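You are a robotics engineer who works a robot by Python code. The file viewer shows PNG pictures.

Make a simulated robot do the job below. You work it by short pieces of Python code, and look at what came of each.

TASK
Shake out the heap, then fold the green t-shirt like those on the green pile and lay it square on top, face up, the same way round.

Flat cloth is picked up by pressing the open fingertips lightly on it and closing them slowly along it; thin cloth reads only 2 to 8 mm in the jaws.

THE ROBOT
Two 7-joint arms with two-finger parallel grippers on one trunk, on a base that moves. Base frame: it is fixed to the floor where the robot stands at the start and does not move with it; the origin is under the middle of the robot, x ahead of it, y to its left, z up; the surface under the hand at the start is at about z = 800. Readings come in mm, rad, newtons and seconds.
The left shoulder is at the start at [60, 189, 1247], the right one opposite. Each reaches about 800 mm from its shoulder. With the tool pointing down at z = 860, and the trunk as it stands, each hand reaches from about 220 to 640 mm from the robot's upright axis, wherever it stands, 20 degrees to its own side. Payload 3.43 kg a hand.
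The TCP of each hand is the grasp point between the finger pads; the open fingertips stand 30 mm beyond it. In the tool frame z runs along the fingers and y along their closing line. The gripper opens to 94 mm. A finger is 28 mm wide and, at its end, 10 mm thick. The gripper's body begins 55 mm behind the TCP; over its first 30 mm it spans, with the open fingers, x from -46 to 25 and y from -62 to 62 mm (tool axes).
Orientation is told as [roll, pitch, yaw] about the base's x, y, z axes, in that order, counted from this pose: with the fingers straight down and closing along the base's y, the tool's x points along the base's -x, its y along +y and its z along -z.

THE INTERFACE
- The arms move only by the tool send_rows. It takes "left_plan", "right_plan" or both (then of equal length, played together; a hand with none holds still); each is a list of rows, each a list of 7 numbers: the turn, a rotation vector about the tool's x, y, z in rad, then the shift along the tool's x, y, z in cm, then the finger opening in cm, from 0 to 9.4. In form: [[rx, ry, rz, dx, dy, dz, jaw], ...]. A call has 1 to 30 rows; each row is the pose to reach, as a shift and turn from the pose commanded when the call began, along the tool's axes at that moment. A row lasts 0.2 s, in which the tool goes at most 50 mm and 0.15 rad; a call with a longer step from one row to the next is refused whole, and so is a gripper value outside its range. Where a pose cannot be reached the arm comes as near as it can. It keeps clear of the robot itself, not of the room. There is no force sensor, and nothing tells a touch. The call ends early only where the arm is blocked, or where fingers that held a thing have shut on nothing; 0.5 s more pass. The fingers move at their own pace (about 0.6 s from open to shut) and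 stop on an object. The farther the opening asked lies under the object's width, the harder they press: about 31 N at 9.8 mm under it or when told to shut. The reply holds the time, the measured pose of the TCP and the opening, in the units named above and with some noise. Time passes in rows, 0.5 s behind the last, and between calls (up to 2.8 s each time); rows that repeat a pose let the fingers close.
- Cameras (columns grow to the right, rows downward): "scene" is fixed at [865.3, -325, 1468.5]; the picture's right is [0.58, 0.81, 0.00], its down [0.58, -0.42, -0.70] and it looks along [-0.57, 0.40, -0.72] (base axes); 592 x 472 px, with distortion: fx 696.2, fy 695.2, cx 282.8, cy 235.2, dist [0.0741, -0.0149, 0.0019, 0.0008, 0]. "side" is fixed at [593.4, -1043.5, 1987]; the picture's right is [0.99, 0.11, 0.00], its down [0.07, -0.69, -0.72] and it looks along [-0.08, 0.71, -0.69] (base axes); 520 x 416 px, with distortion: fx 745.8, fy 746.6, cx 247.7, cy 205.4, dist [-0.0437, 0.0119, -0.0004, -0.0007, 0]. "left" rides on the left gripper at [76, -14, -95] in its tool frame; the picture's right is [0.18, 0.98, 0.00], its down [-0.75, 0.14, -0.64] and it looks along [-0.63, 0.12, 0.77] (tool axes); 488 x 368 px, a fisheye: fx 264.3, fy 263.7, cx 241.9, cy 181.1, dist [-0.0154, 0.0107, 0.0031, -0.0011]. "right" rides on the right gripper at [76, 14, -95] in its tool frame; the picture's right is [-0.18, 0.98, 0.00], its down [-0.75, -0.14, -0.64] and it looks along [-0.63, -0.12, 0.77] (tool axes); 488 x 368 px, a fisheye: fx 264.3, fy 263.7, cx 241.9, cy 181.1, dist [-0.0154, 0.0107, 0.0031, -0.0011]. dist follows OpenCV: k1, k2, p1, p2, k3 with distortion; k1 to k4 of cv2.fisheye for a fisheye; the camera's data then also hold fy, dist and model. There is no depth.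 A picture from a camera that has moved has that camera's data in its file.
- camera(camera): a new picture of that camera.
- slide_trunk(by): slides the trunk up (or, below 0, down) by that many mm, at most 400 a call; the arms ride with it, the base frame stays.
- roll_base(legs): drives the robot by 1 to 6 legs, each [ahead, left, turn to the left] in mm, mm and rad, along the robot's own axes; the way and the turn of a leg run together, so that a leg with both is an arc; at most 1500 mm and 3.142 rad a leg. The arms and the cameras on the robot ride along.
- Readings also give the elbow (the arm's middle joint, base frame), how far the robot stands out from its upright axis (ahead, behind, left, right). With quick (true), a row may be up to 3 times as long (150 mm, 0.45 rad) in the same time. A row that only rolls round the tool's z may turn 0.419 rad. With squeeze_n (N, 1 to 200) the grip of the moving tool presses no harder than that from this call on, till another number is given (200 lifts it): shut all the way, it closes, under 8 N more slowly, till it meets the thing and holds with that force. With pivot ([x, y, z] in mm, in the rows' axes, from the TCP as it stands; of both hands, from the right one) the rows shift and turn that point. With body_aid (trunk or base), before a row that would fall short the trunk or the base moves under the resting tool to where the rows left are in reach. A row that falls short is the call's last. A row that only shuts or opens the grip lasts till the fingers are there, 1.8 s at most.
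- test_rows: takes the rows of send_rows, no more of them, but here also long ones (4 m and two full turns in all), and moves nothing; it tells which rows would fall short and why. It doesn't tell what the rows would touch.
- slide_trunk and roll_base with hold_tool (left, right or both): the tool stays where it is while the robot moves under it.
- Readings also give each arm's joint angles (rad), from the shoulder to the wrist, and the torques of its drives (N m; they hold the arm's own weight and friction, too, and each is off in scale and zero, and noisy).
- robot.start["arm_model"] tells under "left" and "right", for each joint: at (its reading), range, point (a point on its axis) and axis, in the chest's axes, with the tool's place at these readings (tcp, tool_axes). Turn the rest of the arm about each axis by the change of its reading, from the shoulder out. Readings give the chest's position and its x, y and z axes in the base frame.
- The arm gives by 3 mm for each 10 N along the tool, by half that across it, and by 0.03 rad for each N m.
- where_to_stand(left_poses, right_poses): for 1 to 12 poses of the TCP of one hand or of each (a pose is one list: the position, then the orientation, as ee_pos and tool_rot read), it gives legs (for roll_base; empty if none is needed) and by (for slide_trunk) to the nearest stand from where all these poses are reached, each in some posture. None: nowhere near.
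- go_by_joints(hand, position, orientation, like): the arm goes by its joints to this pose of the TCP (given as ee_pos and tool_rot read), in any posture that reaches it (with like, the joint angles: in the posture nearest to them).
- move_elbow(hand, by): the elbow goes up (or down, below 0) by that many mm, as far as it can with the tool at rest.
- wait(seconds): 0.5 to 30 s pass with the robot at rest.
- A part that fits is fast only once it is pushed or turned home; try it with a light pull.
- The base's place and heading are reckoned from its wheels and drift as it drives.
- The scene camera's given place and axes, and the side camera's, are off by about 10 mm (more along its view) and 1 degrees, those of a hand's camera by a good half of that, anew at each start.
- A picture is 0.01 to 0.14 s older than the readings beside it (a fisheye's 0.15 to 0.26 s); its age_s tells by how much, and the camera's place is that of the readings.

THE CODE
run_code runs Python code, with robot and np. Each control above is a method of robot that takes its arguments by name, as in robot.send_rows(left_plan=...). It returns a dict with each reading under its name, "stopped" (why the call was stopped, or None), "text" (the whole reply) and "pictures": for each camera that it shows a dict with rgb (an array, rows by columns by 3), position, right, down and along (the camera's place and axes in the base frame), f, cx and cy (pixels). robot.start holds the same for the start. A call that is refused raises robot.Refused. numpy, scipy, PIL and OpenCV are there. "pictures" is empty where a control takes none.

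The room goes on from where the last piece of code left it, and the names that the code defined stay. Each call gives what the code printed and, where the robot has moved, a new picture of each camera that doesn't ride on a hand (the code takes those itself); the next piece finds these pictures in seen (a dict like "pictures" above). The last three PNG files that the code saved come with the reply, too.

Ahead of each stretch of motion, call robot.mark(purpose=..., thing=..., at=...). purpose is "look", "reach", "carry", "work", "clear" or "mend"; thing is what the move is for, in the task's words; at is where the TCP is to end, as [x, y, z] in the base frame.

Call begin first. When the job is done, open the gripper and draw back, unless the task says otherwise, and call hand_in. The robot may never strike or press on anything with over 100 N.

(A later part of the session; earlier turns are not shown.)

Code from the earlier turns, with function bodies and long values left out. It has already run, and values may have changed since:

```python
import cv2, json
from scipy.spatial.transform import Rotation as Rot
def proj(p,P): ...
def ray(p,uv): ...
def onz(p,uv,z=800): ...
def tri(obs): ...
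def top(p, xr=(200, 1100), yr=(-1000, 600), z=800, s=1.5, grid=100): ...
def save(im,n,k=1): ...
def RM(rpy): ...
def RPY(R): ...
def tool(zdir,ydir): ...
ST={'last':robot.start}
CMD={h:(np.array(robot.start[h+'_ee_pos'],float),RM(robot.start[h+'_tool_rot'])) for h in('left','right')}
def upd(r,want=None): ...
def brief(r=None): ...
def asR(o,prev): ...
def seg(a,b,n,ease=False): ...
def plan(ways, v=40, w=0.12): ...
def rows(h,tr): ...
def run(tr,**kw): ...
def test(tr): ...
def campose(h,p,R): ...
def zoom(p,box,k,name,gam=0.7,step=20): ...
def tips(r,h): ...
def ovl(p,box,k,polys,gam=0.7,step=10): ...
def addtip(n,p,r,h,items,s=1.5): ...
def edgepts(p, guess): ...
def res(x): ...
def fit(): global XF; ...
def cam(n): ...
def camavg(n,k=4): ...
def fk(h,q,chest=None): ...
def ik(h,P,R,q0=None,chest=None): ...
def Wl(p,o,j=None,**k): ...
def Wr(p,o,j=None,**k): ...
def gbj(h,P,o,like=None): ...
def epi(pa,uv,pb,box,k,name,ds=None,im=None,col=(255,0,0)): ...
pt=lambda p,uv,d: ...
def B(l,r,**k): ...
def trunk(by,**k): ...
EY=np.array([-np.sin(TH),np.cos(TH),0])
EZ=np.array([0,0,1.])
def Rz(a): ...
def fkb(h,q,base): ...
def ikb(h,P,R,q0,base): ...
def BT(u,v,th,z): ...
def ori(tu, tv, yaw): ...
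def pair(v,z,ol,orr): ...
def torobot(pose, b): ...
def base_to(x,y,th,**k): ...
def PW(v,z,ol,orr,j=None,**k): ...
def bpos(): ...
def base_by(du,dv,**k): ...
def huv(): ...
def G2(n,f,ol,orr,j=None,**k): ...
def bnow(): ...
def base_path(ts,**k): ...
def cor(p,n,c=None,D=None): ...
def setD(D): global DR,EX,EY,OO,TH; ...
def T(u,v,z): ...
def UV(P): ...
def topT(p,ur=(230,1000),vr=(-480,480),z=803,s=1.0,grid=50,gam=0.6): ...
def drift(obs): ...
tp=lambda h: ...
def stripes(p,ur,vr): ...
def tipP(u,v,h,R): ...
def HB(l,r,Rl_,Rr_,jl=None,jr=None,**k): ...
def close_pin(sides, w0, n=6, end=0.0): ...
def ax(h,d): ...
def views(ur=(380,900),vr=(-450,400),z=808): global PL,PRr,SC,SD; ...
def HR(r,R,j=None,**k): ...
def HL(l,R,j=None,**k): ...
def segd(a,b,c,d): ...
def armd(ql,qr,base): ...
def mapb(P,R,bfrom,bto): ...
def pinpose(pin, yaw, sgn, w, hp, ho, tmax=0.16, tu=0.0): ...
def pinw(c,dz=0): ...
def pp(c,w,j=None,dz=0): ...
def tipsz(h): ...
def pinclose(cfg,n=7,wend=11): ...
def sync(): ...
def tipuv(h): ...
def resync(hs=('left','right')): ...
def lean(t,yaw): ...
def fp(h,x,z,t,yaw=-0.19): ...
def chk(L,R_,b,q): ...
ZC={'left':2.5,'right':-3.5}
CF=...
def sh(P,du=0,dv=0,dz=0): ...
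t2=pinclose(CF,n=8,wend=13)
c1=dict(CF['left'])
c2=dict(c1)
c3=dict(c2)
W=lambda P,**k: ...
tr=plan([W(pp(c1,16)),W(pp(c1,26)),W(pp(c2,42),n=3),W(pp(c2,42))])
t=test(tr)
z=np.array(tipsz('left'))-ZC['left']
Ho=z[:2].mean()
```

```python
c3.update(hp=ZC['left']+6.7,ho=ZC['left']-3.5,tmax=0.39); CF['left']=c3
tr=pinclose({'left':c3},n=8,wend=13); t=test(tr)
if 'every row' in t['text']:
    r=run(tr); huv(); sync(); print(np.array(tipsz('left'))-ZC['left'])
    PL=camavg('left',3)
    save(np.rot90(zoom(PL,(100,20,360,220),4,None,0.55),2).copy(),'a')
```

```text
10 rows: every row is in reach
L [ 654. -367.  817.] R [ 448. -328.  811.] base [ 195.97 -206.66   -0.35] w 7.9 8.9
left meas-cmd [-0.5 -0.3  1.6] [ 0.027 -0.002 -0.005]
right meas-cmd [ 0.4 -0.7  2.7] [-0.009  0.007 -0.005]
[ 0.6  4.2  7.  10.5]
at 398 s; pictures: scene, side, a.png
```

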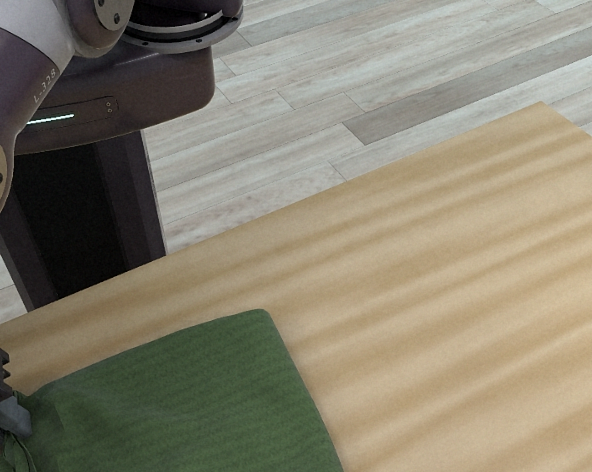

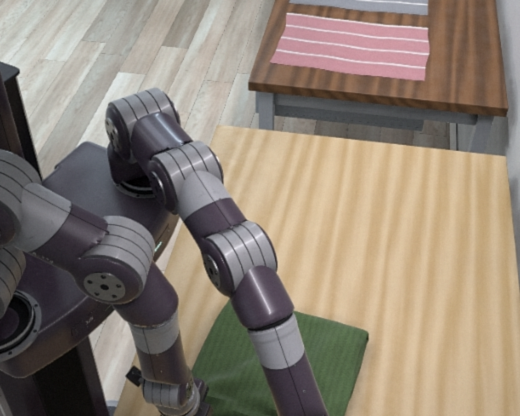

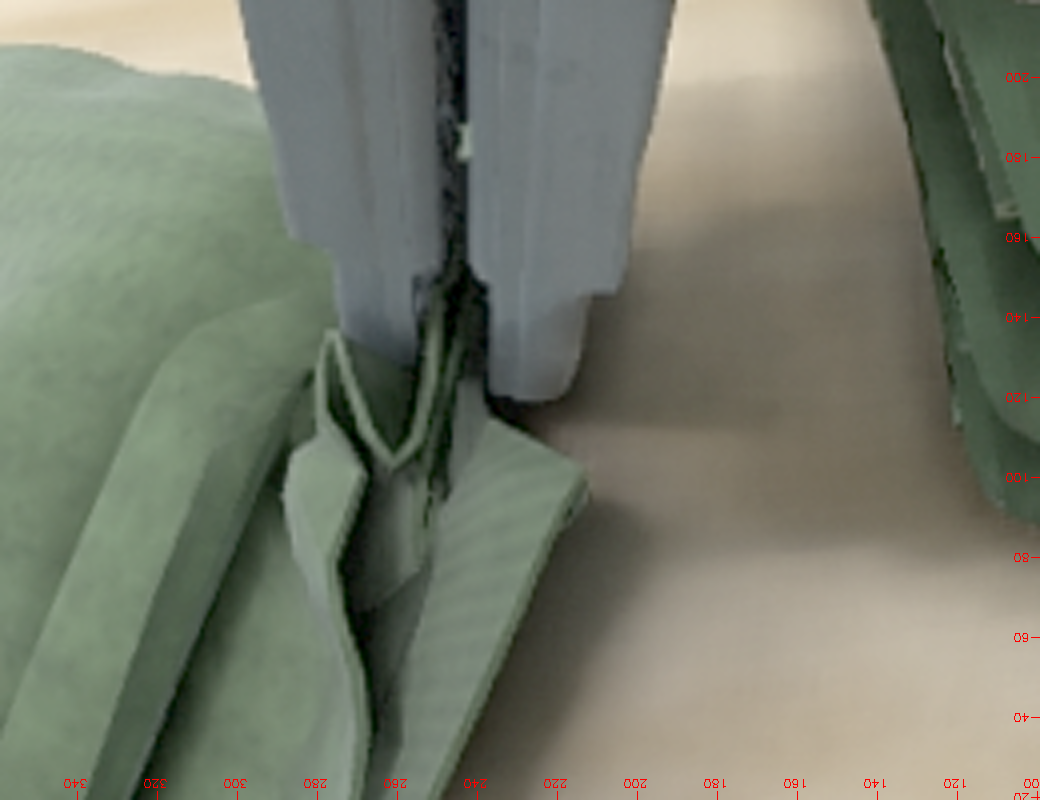

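```python
G0={h:tipuv(h)[:2] for h in CMD}; print(G0); dd=G0['left']-G0['right']; SP=np.linalg.norm(dd); Y0=np.arctan2(dd[1],dd[0]); C0=(G0['left']+G0['right'])/2; print(SP,Y0,C0)
def hp2(c,h,yaw,tl,tr_=None,pitch=0,sp=None,j=0,dzl=0):
    # both hands on the line through c; yaw of the closing axis; t>0 leans the fingers to the hem side; pitch leans them along the line toward the left hand
    sp=sp or SP; e=np.array([np.cos(yaw),np.sin(yaw)]); out=[]
    for hh,s,t in(('left',1,tl),('right',-1,tl if tr_ is None else tr_)):
        R=Rot.from_rotvec(-pitch*(Rz(yaw)@EY)).as_matrix()@lean(t,yaw); q=np.array(c)+s*sp/2*e
        out.append((tipP(q[0],q[1],h+ZC[hh]+(dzl if s>0 else 0),R),R,j))
    return out
aa=np.array([0.15,0.99])
tr=plan([B(*hp2(C0+aa*5,25,Y0,0.3,0.27),v=10),B(*hp2(C0+aa*25,65,Y0,0.2),v=15)]); t=test(tr)
robot.mark(purpose='carry',thing='folded green t-shirt',at=[float(x) for x in T(650,-565,880)])
if 'every row' in t['text']:
    r=run(tr); huv(); sync()
    views(ur=(380,1000),vr=(-750,100))
```

```text
{'left': array([ 654.        , -363.01190889]), 'right': array([ 448.7663256 , -325.08590686])}
208.70851141218668 -0.18273281339610584 [ 551.3831628  -344.04890788]
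7 rows: every row is in reach
L [ 657. -340.  878.] R [ 452. -302.  872.] base [ 195.97 -206.66   -0.35] w 4.8 7.4
left meas-cmd [-0.9  4.9 -1.9] [ 0.029 -0.005 -0.009]
right meas-cmd [-0.1 -0.3 -1. ] [-0.006  0.    -0.001]
at 400 s; pictures: scene, side, z2.png, z1.png, z3.png
```

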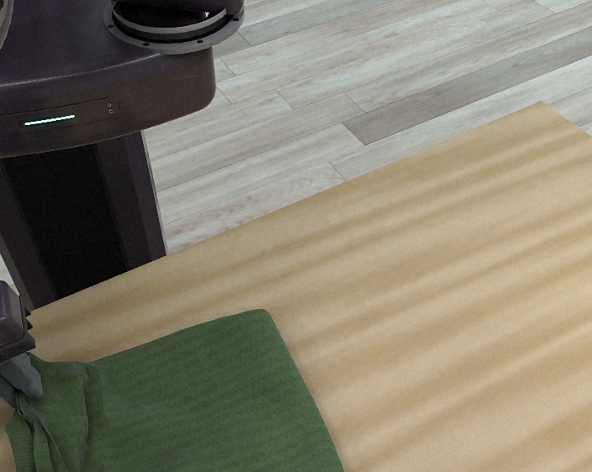

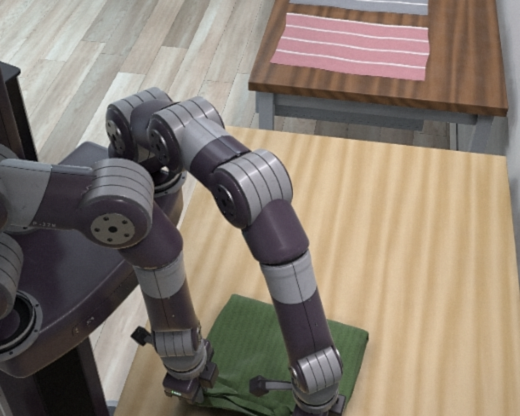

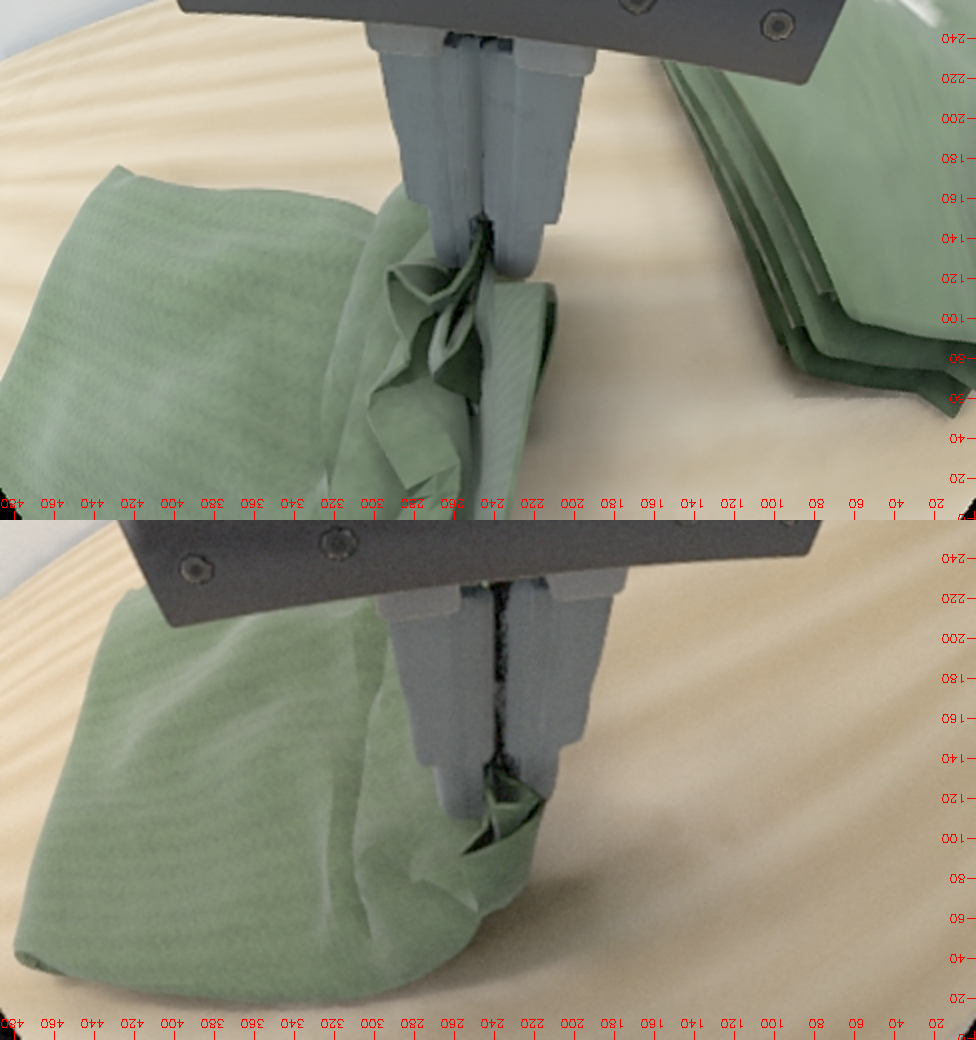

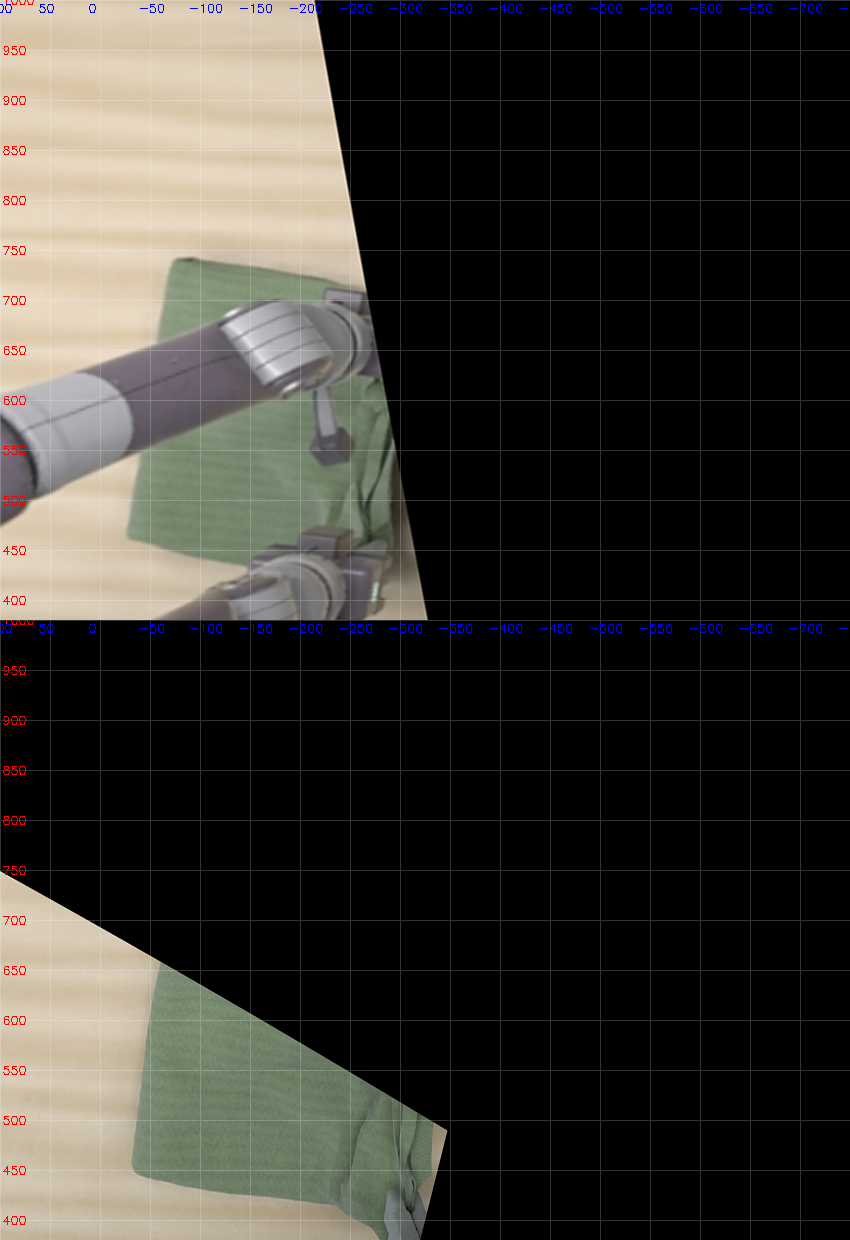

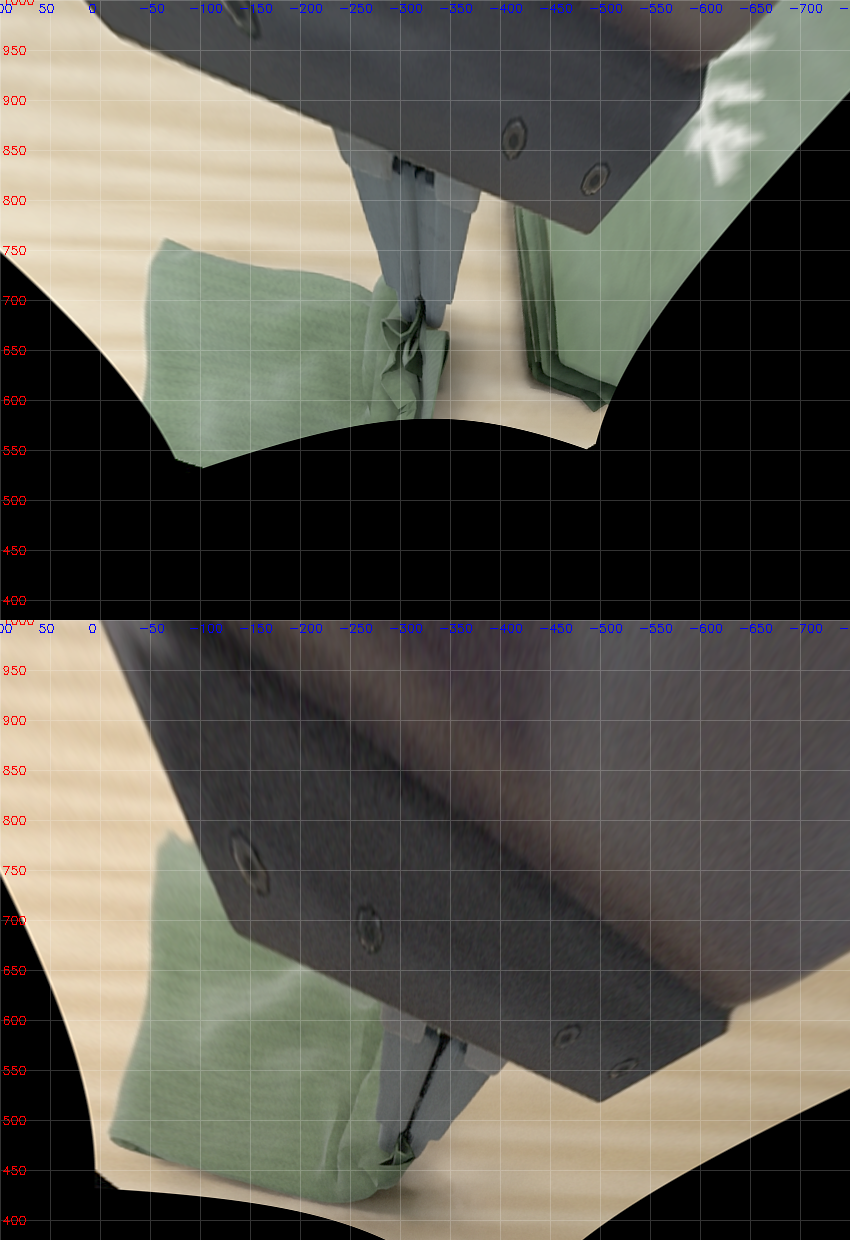

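```python
resync()
tr=plan([B(*hp2(C0+aa*50,120,Y0,0.08,0.1),v=20),B(*hp2(C0+aa*72+[12,0],200,Y0,-0.05,0.0),v=24)]); t=test(tr)
if 'every row' in t['text']:
    r=run(tr); huv(); sync()
    if not r['stopped'] and r['left_width']>3 and r['right_width']>5:
        r=trunk(160); huv(); sync(); brief()
    views(ur=(380,1000),vr=(-750,100))
```

```text
8 rows: right hand would fall short: row 4, 5, 6, 7, 8 (row 4: the arm would meet the robot's body; short by 11.0 mm and 0.017 rad; the last pose is in reach with the trunk moved by 100.0 mm; with body_aid the robot looks for a place from which the rows are in reach)
at 400 s; pictures: scene, side
```

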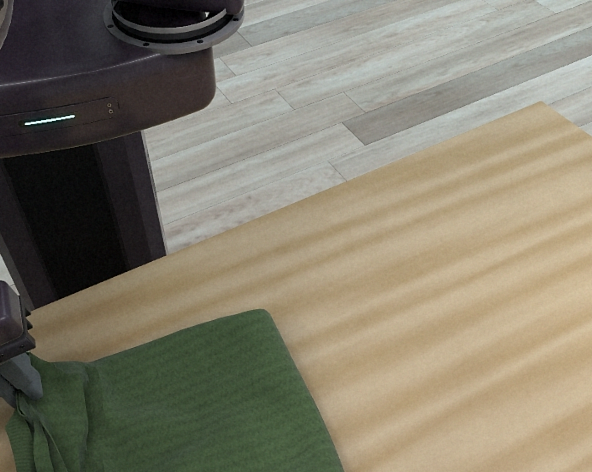

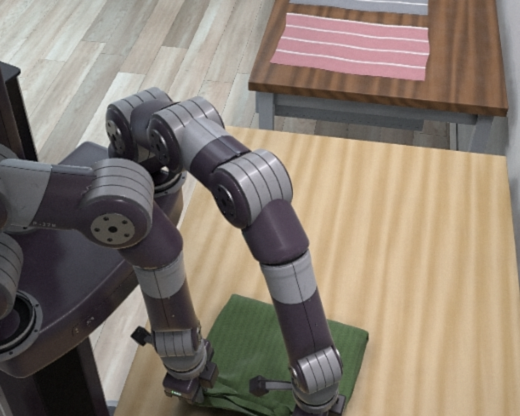

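```python
r=trunk(165); huv(); sync(); brief(); resync()
PL=camavg('left',3); PLa=PL; PRr=camavg('right',2)
save(np.vstack([np.rot90(zoom(PL,(0,0,488,260),2,None,0.55),2),np.rot90(zoom(PRr,(0,0,488,260),2,None,0.55),2)]).copy(),'z2')
```

```text
L [ 656. -336. 1041.] R [ 452. -303. 1036.] base [ 195.97 -206.66   -0.35] w 4.8 7.4
left meas-cmd [-0.3  0.4 -1.5] [0. 0. 0.]
right meas-cmd [ 0.9  0.2 -0.4] [-0.002 -0.    -0.   ]
t 402.8 stopped None
  left [635.5, -405.5, 1058.5] [0.171, -0.007, -0.258] w 4.8 q [-0.433, 1.121, 0.152, 1.412, -0.274, 0.565, 0.852]
  right [436.2, -356.0, 1054.5] [0.208, 0.0, -0.265] w 7.4 q [-0.579, 0.283, 1.292, 1.497, 1.655, 0.19, -1.237]
  base [189.1, -235.4, -0.436] chest [197.5, -237.3, 1405.9]
at 403 s; pictures: scene, side, z2.png
```

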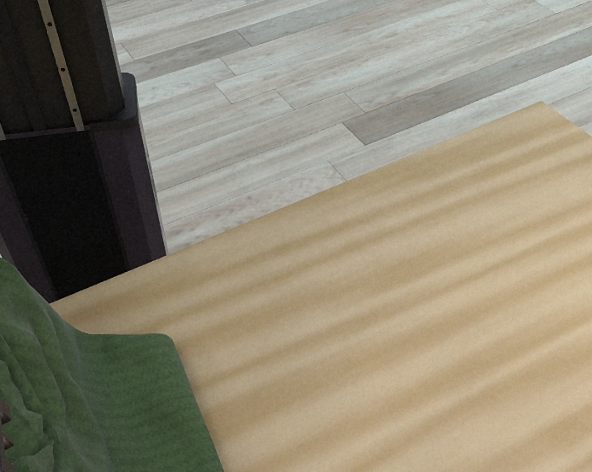

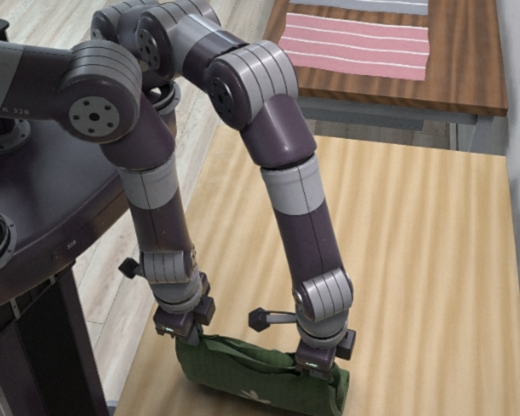

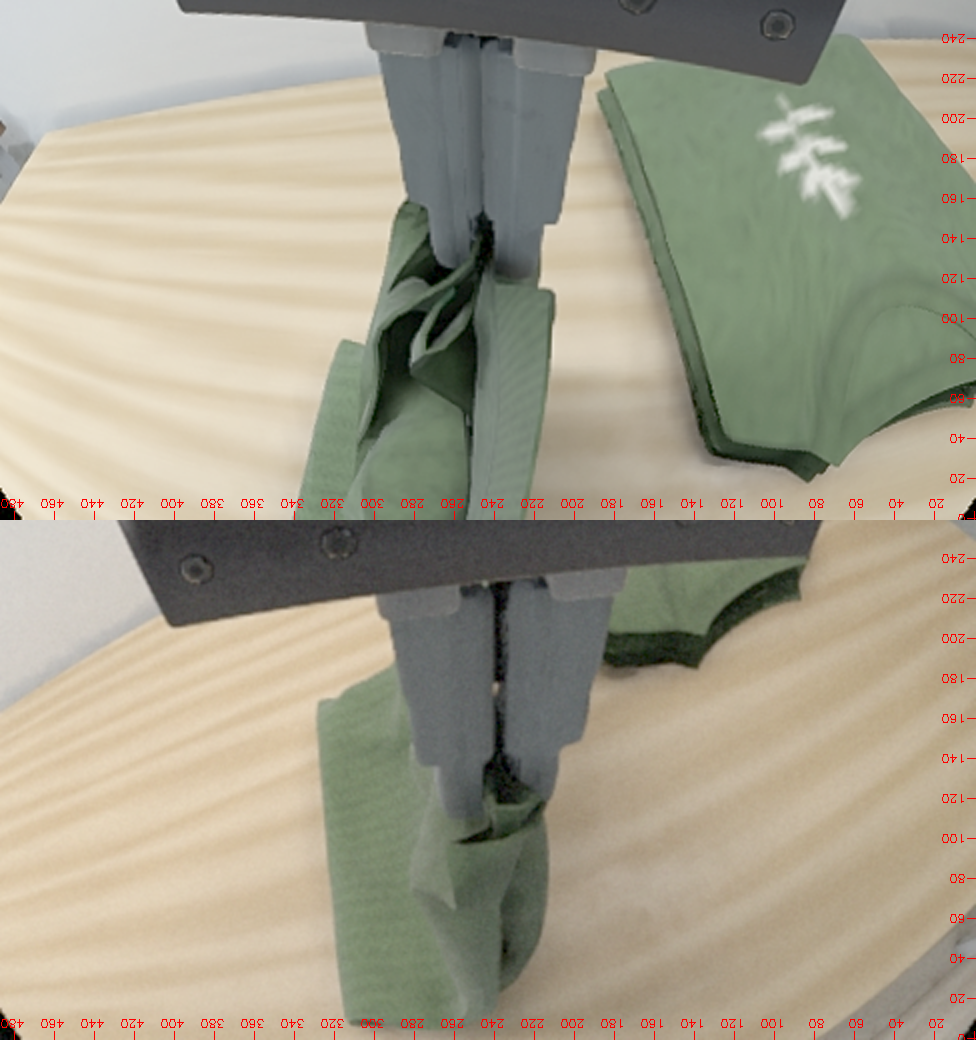

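```python
W1=[B(*hp2((585,-305),320,-0.12,0.05,0.12),v=22),B(*hp2((600,-305),385,0.05,-0.08,0.03),v=22)]
t=test(plan(W1))
SF=BT(140,-575,np.radians(5),bnow()[3])
def mb(pair,bfrom): return [(*mapb(P[0],P[1],bfrom,bnow()),P[2]) for P in pair]
YP=np.radians(8.3); ap=np.array([np.cos(YP),np.sin(YP)]); NM=np.array([614,-567.]); YF=YP+np.pi/2
def lay(s,h,t,**k): return hp2(NM+ap*s,h,YF,t,**k)
cm=UV(mapb(T(600,-305,0),np.eye(3),bnow(),SF)[0])[:2]; print(cm)
def rest(t0=-1.25,t1=-0.7):
    return [hp2((600,-520),390,1.1,-0.1),hp2((640,-550),390,YF,-0.25),lay(150,388,-0.8),lay(340,380,t0),lay(345,330,t0),lay(200,200,(t0+t1)/2),lay(52,55,t1)]
ws=W1+[B(*mb(p,SF)) for p in rest()]
t=test(plan(ws,v=30,w=0.1))
```

```text
9 rows: every row is in reach
[ 547.4455836  -491.92928673]
52 rows: left hand would fall short: row 19, 20, 21, 22, 23, 24, 25, 26, 27, 28, 29, 30 (row 19: joint 4, 7 at its end (1 is at the shoulder); short by 34.0 mm and 0.105 rad; another posture of the arm reaches the last pose; with body_aid the robot looks for a place from which the rows are in reach)
right hand would fall short: row 27, 28, 29, 30 (row 27: joint 4, 5 at its end (1 is at the shoulder); short by 58.0 mm and 0.07 rad; another posture of the arm reaches the last pose; with body_aid the robot looks for a place from which the rows are in reach)
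at 403 s; pictures: scene, side
```

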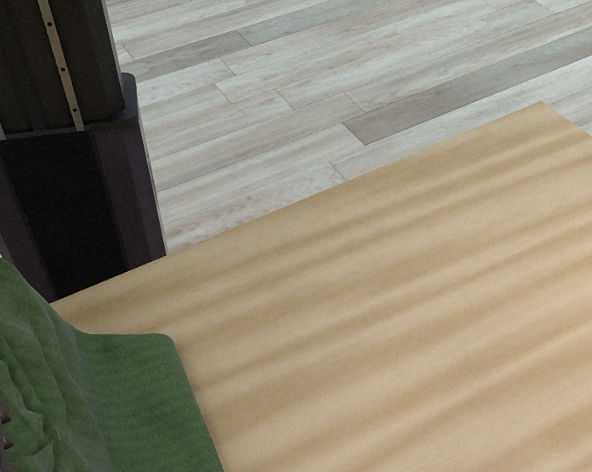

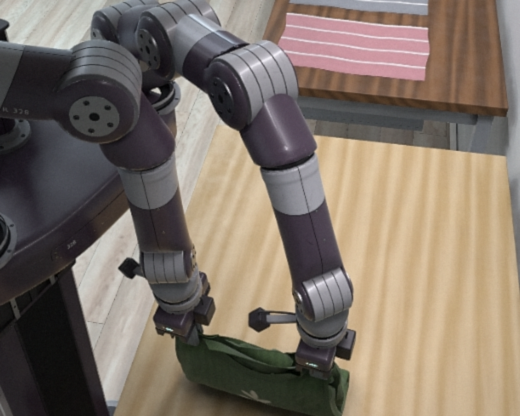

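```python
SF=BT(215,-550,np.radians(4),bnow()[3])
cm=UV(mapb(T(600,-305,0),np.eye(3),bnow(),SF)[0])[:2]; print(cm)
def rest(t0=-0.55,t1=-0.05):
    return [hp2((670,-510),388,1.1,-0.08),hp2((720,-540),388,YF,-0.12),lay(230,385,-0.35),lay(335,375,t0),lay(345,330,t0),lay(200,200,(t0+t1)/2),lay(52,55,t1)]
ws=W1+[B(*mb(p,SF)) for p in rest()]
t=test(plan(ws,v=30,w=0.1))
q=(ST['last']['left_joint angles'],ST['last']['right_joint angles'])
q=chk(*hp2((600,-305),385,0.05,-0.08,0.03),bnow(),q)
for p in rest(): q=chk(*p,SF,q)
```

```text
[ 623.83331152 -474.05284473]
47 rows: every row is in reach
   (array([-0.19,  0.74,  0.08,  1.61,  0.11,  0.66,  0.51]), 0.0, 0.0, 449) (array([-0.63, -0.01,  0.97,  1.63,  0.06,  0.55,  0.18]), 0.0, 0.0, 320) 178.0
   (array([-0.19,  0.72,  0.09,  1.65,  0.05,  0.61,  1.18]), 0.0, 0.0, 441) (array([-0.34,  0.08,  0.91,  1.54, -0.12,  0.55, -0.59]), 0.0, 0.0, 347) 201.0
   (array([-0.27,  0.66,  0.12,  1.72, -0.08,  0.53,  1.98]), 0.0, 0.0, 423) (array([-0.13,  0.37,  0.77,  1.24, -0.01,  0.64, -1.5 ]), 0.0, 0.0, 427) 210.0
   (array([-0.24,  0.9 ,  0.05,  1.39, -0.23,  0.48,  2.08]), 0.0, 0.0, 492) (array([-0.1 ,  0.67,  0.62,  0.94, -0.02,  0.56, -1.53]), 0.0, 0.0, 495) 212.0
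   (array([-0.21,  1.2 , -0.05,  1.  , -0.32,  0.48,  2.1 ]), 0.0, 0.0, 552) (array([-0.1 ,  1.09,  0.36,  0.6 , -0.02,  0.55, -1.53]), 0.0, 0.0, 559) 207.0
   (array([-0.2 ,  1.35, -0.06,  0.87, -0.32,  0.47,  2.1 ]), 0.0, 0.0, 566) (array([-0.1 ,  1.29,  0.27,  0.49, -0.02,  0.55, -1.53]), 0.0, 0.0, 574) 210.0
   (array([-0.26,  1.23,  0.2 ,  1.2 , -0.41,  0.24,  2.28]), 0.0, 0.0, 506) (array([-0.1 ,  1.1 ,  0.61,  0.83, -0.03,  0.31, -1.52]), 0.0, 0.0, 511) 208.0
   (array([-0.33,  1.5 ,  0.26,  1.19, -0.14,  0.14,  2.12]), 0.0, 0.0, 500) (array([-0.11,  1.35,  0.7 ,  0.81, -0.01,  0.23, -1.53]), 0.0, 0.0, 502) 208.0
at 403 s; pictures: scene, side
```

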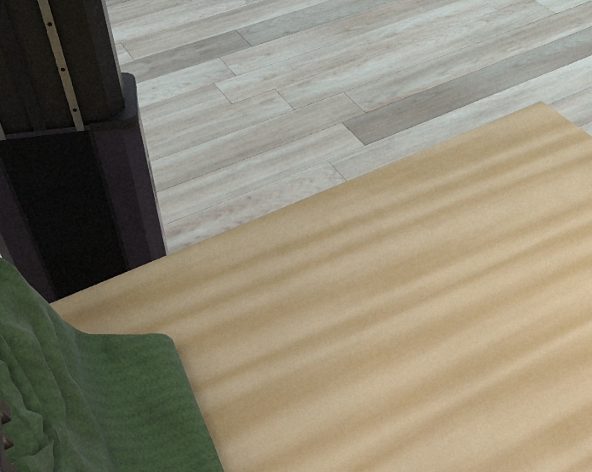

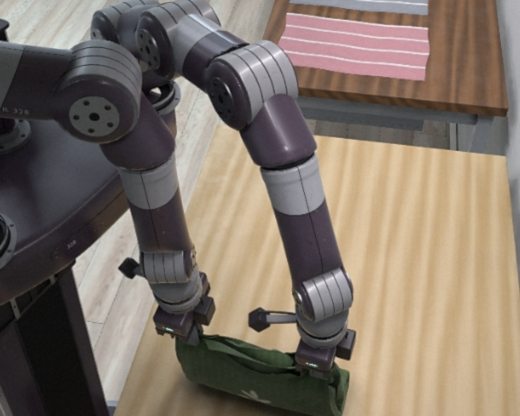

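```python
r=run(plan(W1)); huv(); sync(); brief()
PL=camavg('left',3); PLb=PL; PRr=camavg('right',2); SD=camavg('side',3); SC=camavg('scene',2)
save(np.vstack([np.rot90(zoom(PL,(0,0,488,260),2,None,0.55),2),np.rot90(zoom(PRr,(0,0,488,260),2,None,0.55),2)]).copy(),'z2')
save(zoom(SD,(130,216,430,416),3,None,0.55),'a')
```

```text
L [ 704. -299. 1198.] R [ 496. -311. 1192.] base [ 195.97 -206.66   -0.35] w 4.8 7.3
left meas-cmd [-0.5 -0.8  1.6] [-0.001 -0.004  0.005]
right meas-cmd [-0.7  2.   0.1] [ 0.005  0.002 -0.   ]
t 405.9 stopped None
  left [687.4, -368.9, 1219.0] [-0.079, -0.004, -0.038] w 4.8 q [-0.199, 0.709, 0.103, 1.637, 0.103, 0.644, 0.515]
  right [478.5, -362.5, 1211.6] [0.025, 0.002, -0.033] w 7.3 q [-0.646, 0.656, -0.232, 2.391, 0.075, 0.323, 0.173]
  base [189.1, -235.4, -0.436] chest [197.3, -236.5, 1405.9]
at 407 s; pictures: scene, side, z2.png, a.png
```

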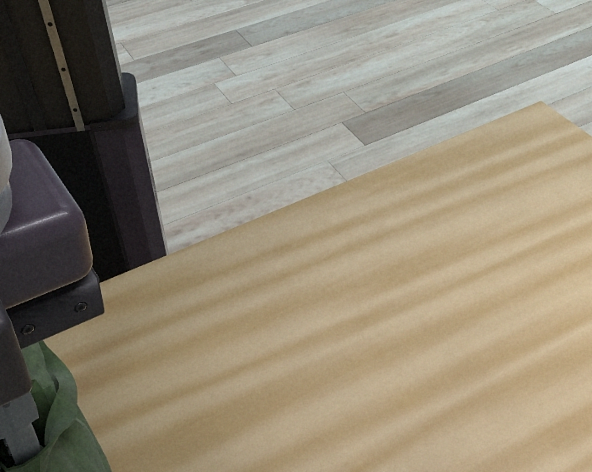

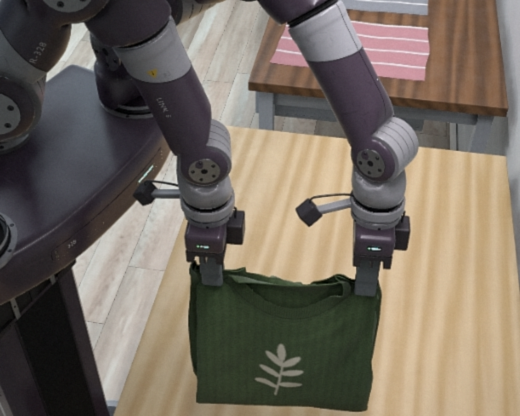

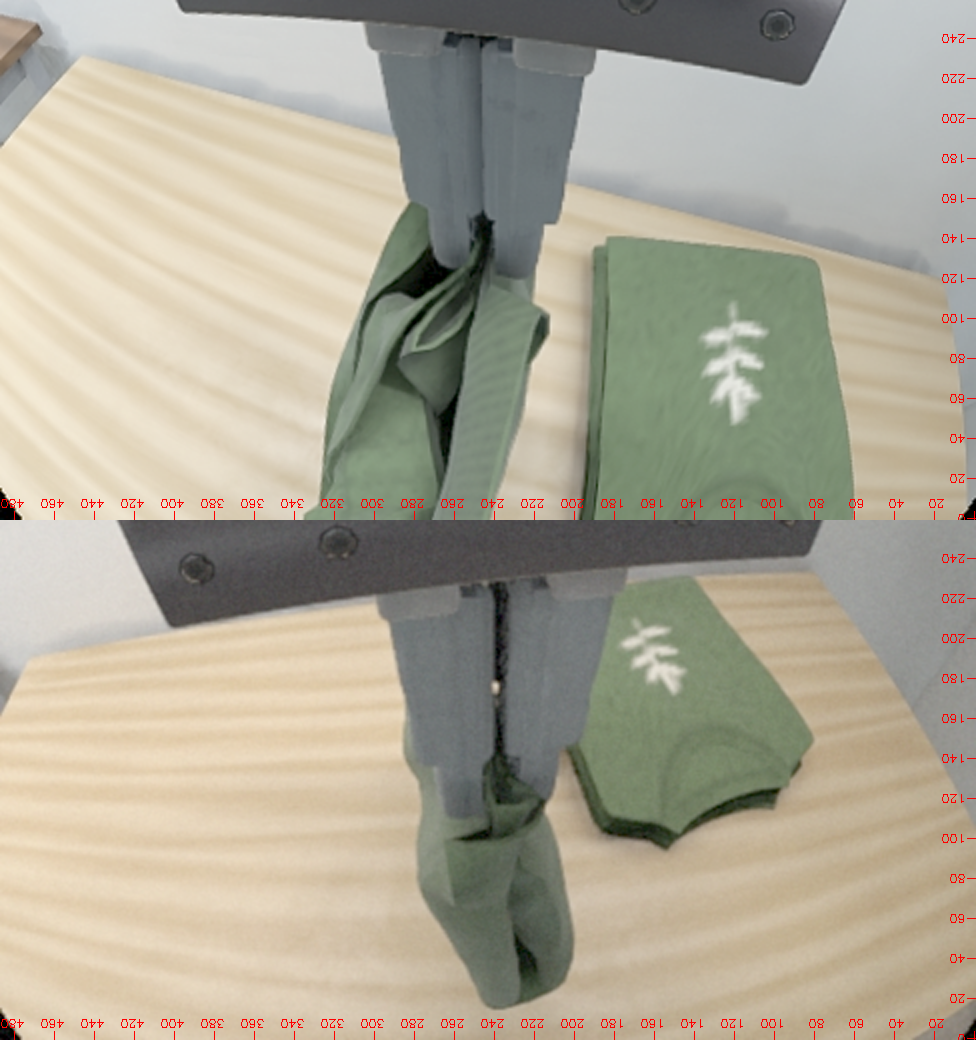

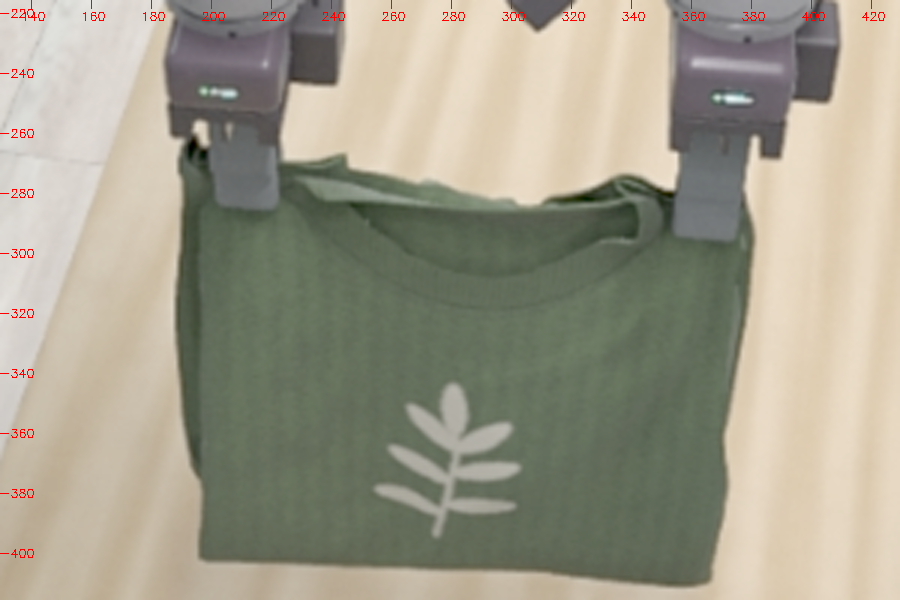

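```python
tl=CMD['left'][0]+30*CMD['left'][1][:,2]; tr_=CMD['right'][0]+30*CMD['right'][1][:,2]; cc=(tl+tr_)/2; e=tl-tr_; e[2]=0; e/=np.linalg.norm(e); nn=np.cross(EZ,e)
def planeview(p,o,e1,e2,r1,r2,s=0.6,grid=25):
    a=np.arange(r1[0],r1[1],s); b=np.arange(r2[1],r2[0],-s); A,B_=np.meshgrid(a,b)
    uv=proj(p,o+A[...,None]*e1+B_[...,None]*e2).astype(np.float32)
    im=cv2.remap((255*(p['rgb']/255.)**0.55).astype(np.uint8),uv[...,0],uv[...,1],cv2.INTER_CUBIC); ov=im.copy()
    X=[(x,int((x-r1[0])/s)) for x in range(int(np.ceil(r1[0]/grid))*grid,int(r1[1]),grid)]; Y=[(y,int((r2[1]-y)/s)) for y in range(int(np.ceil(r2[0]/grid))*grid,int(r2[1]),grid)]
    for x,c in X: cv2.line(ov,(c,0),(c,im.shape[0]),(255,255,255),1)
    for y,c in Y: cv2.line(ov,(0,c),(im.shape[1],c),(255,255,255),1)
    im=cv2.addWeighted(ov,0.2,im,0.8,0)
    for x,c in X: cv2.putText(im,str(x),(c-12,12),0,0.35,(0,0,255),1)
    for y,c in Y: cv2.putText(im,str(y),(2,c+4),0,0.35,(255,0,0),1)
    return im
save(planeview(SD,cc-8*nn,e,EZ,(-200,200),(-370,90)),'a')
PRb=PRr
save(np.hstack([topT(p,ur=(560,1060),vr=(-760,-340),z=842,s=0.8,grid=25) for p in (PLa,PLb,PRb)]),'b')
```

```text
at 407 s; pictures: a.png, b.png
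```

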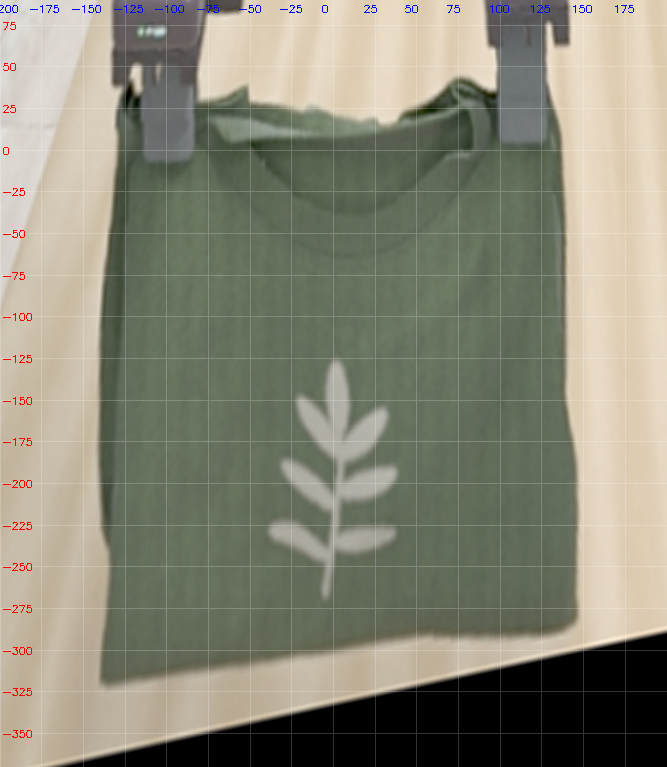

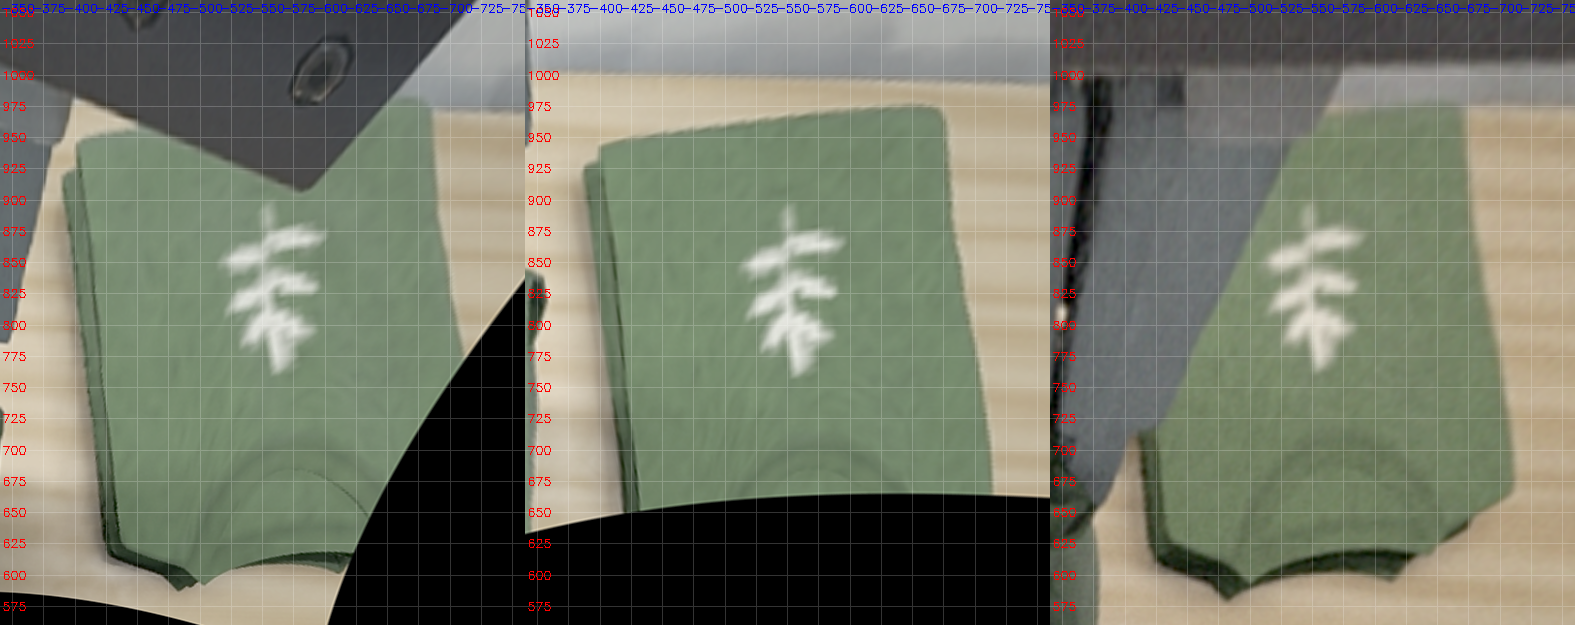

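```python
r=base_to(*SF[:3]); huv(); sync(); brief()
PL=camavg('left',3); PLc=PL; PRr=camavg('right',3); PRc=PRr
save(np.vstack([np.rot90(zoom(PL,(0,0,488,260),2,None,0.55),2),np.rot90(zoom(PRr,(0,0,488,260),2,None,0.55),2)]).copy(),'z2')
save(np.hstack([topT(p,ur=(560,1060),vr=(-760,-340),z=842,s=0.7,grid=50) for p in (PLc,PRc)]),'b')
```

```text
L [ 719. -412. 1198.] R [ 536. -511. 1192.] base [ 2.2009e+02 -5.4573e+02  9.0000e-02] w 4.8 7.3
left meas-cmd [-5.3 -2.2  1.5] [ 0.    -0.005  0.006]
right meas-cmd [-5.7 -0.9  0.3] [0.004 0.002 0.001]
t 410.0 stopped None
  left [687.3, -484.1, 1218.9] [-0.08, -0.005, 0.403] w 4.8 q [-0.199, 0.707, 0.105, 1.641, 0.106, 0.642, 0.511]
  right [496.6, -568.8, 1211.8] [0.026, 0.002, 0.408] w 7.3 q [-0.644, 0.656, -0.232, 2.391, 0.077, 0.321, 0.171]
  base [184.9, -575.3, 0.006] chest [188.6, -574.7, 1405.7]
at 411 s; pictures: scene, side, z2.png, b.png
```

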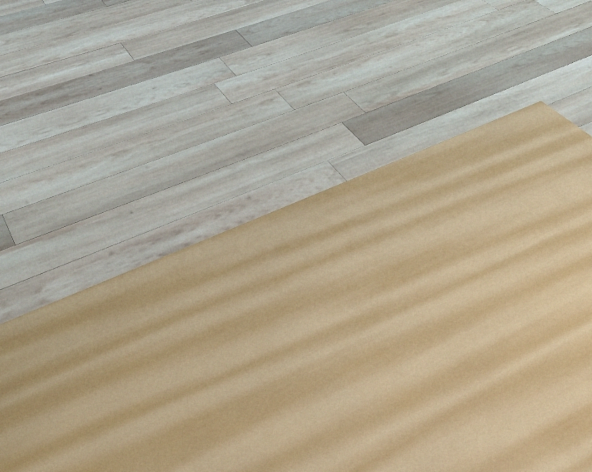

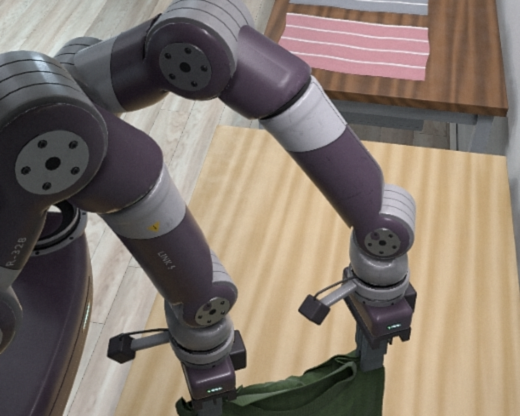

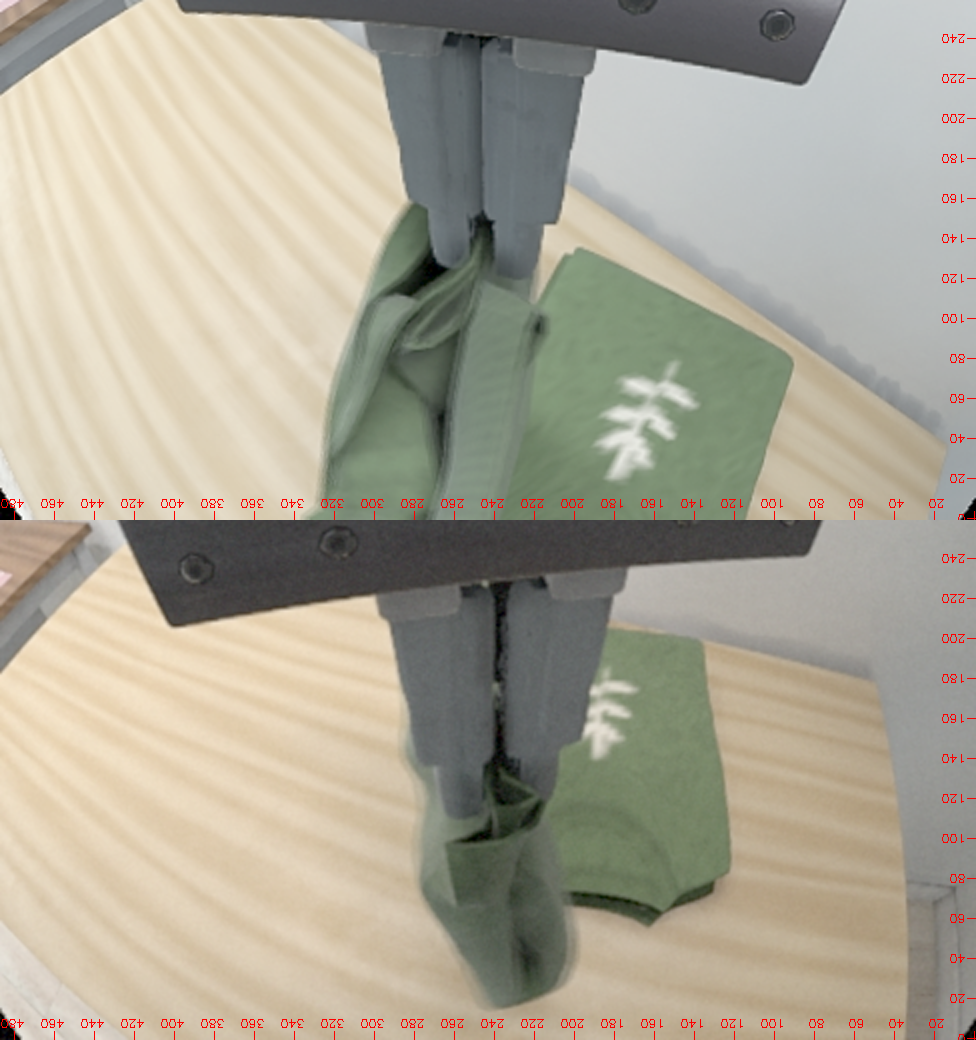

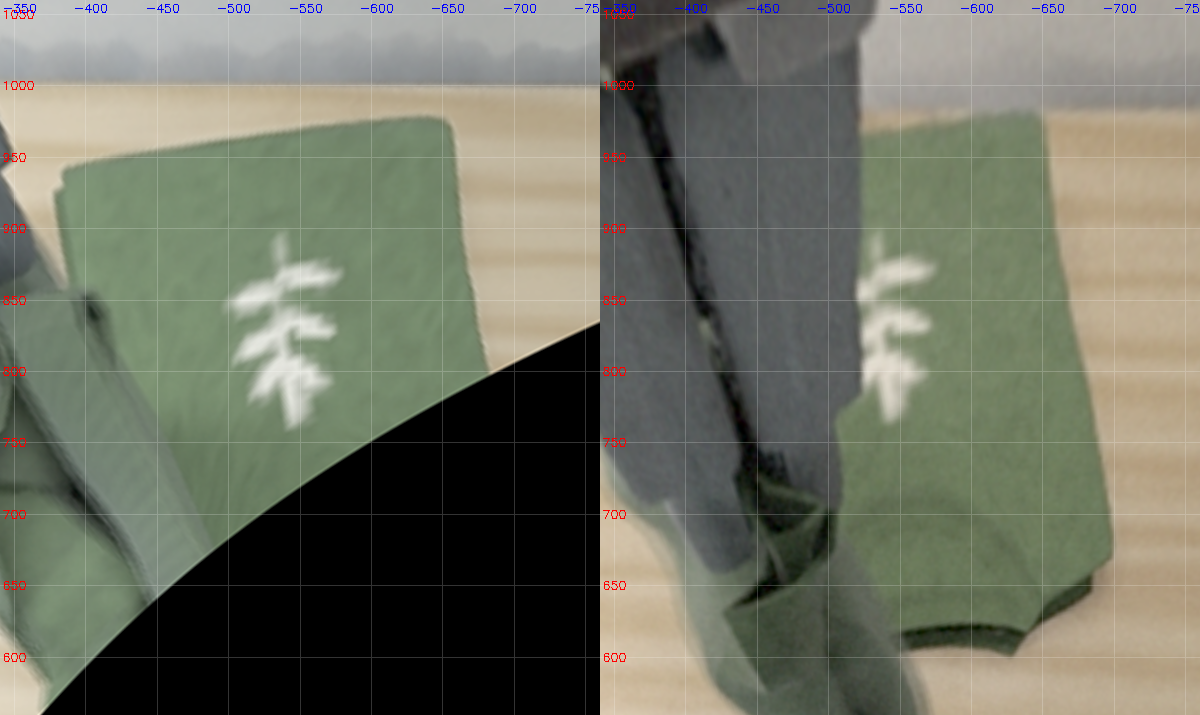

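```python
resync()
tl=tipuv('left'); trr=tipuv('right'); print(tl,trr,np.linalg.norm((tl-trr)[:2]))
YP=np.radians(7.3); ap=np.array([np.cos(YP),np.sin(YP)]); NM=np.array([607,-566.5]); YF=YP+np.pi/2
ZC={'left':2.5,'right':-2.0}; HP=43
Wa=[B(*hp2((675,-505),388,1.05,-0.08),v=20,w=0.09),B(*hp2((735,-542),388,1.6,-0.12),v=22,w=0.09),B(*lay(230,385,-0.36),v=25),B(*lay(335,378,-0.6),v=22),B(*lay(366,HP+325,-0.68),v=9)]
Wb=[B(*lay(350,HP+292,-0.66),v=14),B(*lay(200,HP+152,-0.33),v=20),B(*lay(90,HP+48,-0.1),v=18),B(*lay(58,HP+20,-0.06),v=10)]
t=test(plan(Wa+Wb))
if 'every row' in t['text']:
    robot.mark(purpose='carry',thing='folded green t-shirt',at=[float(x) for x in lay(56,HP+10,-0.06)[1][0]])
    r=run(plan(Wa)); huv(); sync(); brief()
    PL=cam('left'); PRr=cam('right')
    save(np.vstack([np.rot90(zoom(PL,(0,0,488,260),2,None,0.55),2),np.rot90(zoom(PRr,(0,0,488,260),2,None,0.55),2)]).copy(),'z2')
    save(np.hstack([topT(p,ur=(560,1080),vr=(-760,-300),z=843,s=0.8,grid=50) for p in (PL,PRr)]),'b')
```

```text
[ 714.40445687 -415.04956398 1188.99632261] [ 529.7484331  -512.63059097 1181.81019941] 208.85378603833612
55 rows: every row is in reach
L [ 950. -417. 1179.] R [ 976. -624. 1175.] base [ 2.2009e+02 -5.4563e+02  9.0000e-02] w 4.8 7.1
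left meas-cmd [ 0.3  1.3 -0.4] [-0.005  0.003 -0.   ]
right meas-cmd [0.8 0.3 0.6] [-0.001  0.001 -0.001]
t 418.1 stopped None
  left [911.2, -507.4, 1193.4] [-0.675, 0.003, 1.613] w 4.8 q [-0.239, 1.187, 0.052, 0.953, -0.536, 0.335, 2.3]
  right [920.9, -716.9, 1189.9] [-0.679, 0.002, 1.615] w 7.1 q [-0.068, 1.333, -0.29, 1.201, -0.098, 0.215, -1.452]
  base [184.9, -575.2, 0.006] chest [190.6, -575.2, 1406.1]
at 419 s; pictures: scene, side, z2.png, b.png
```

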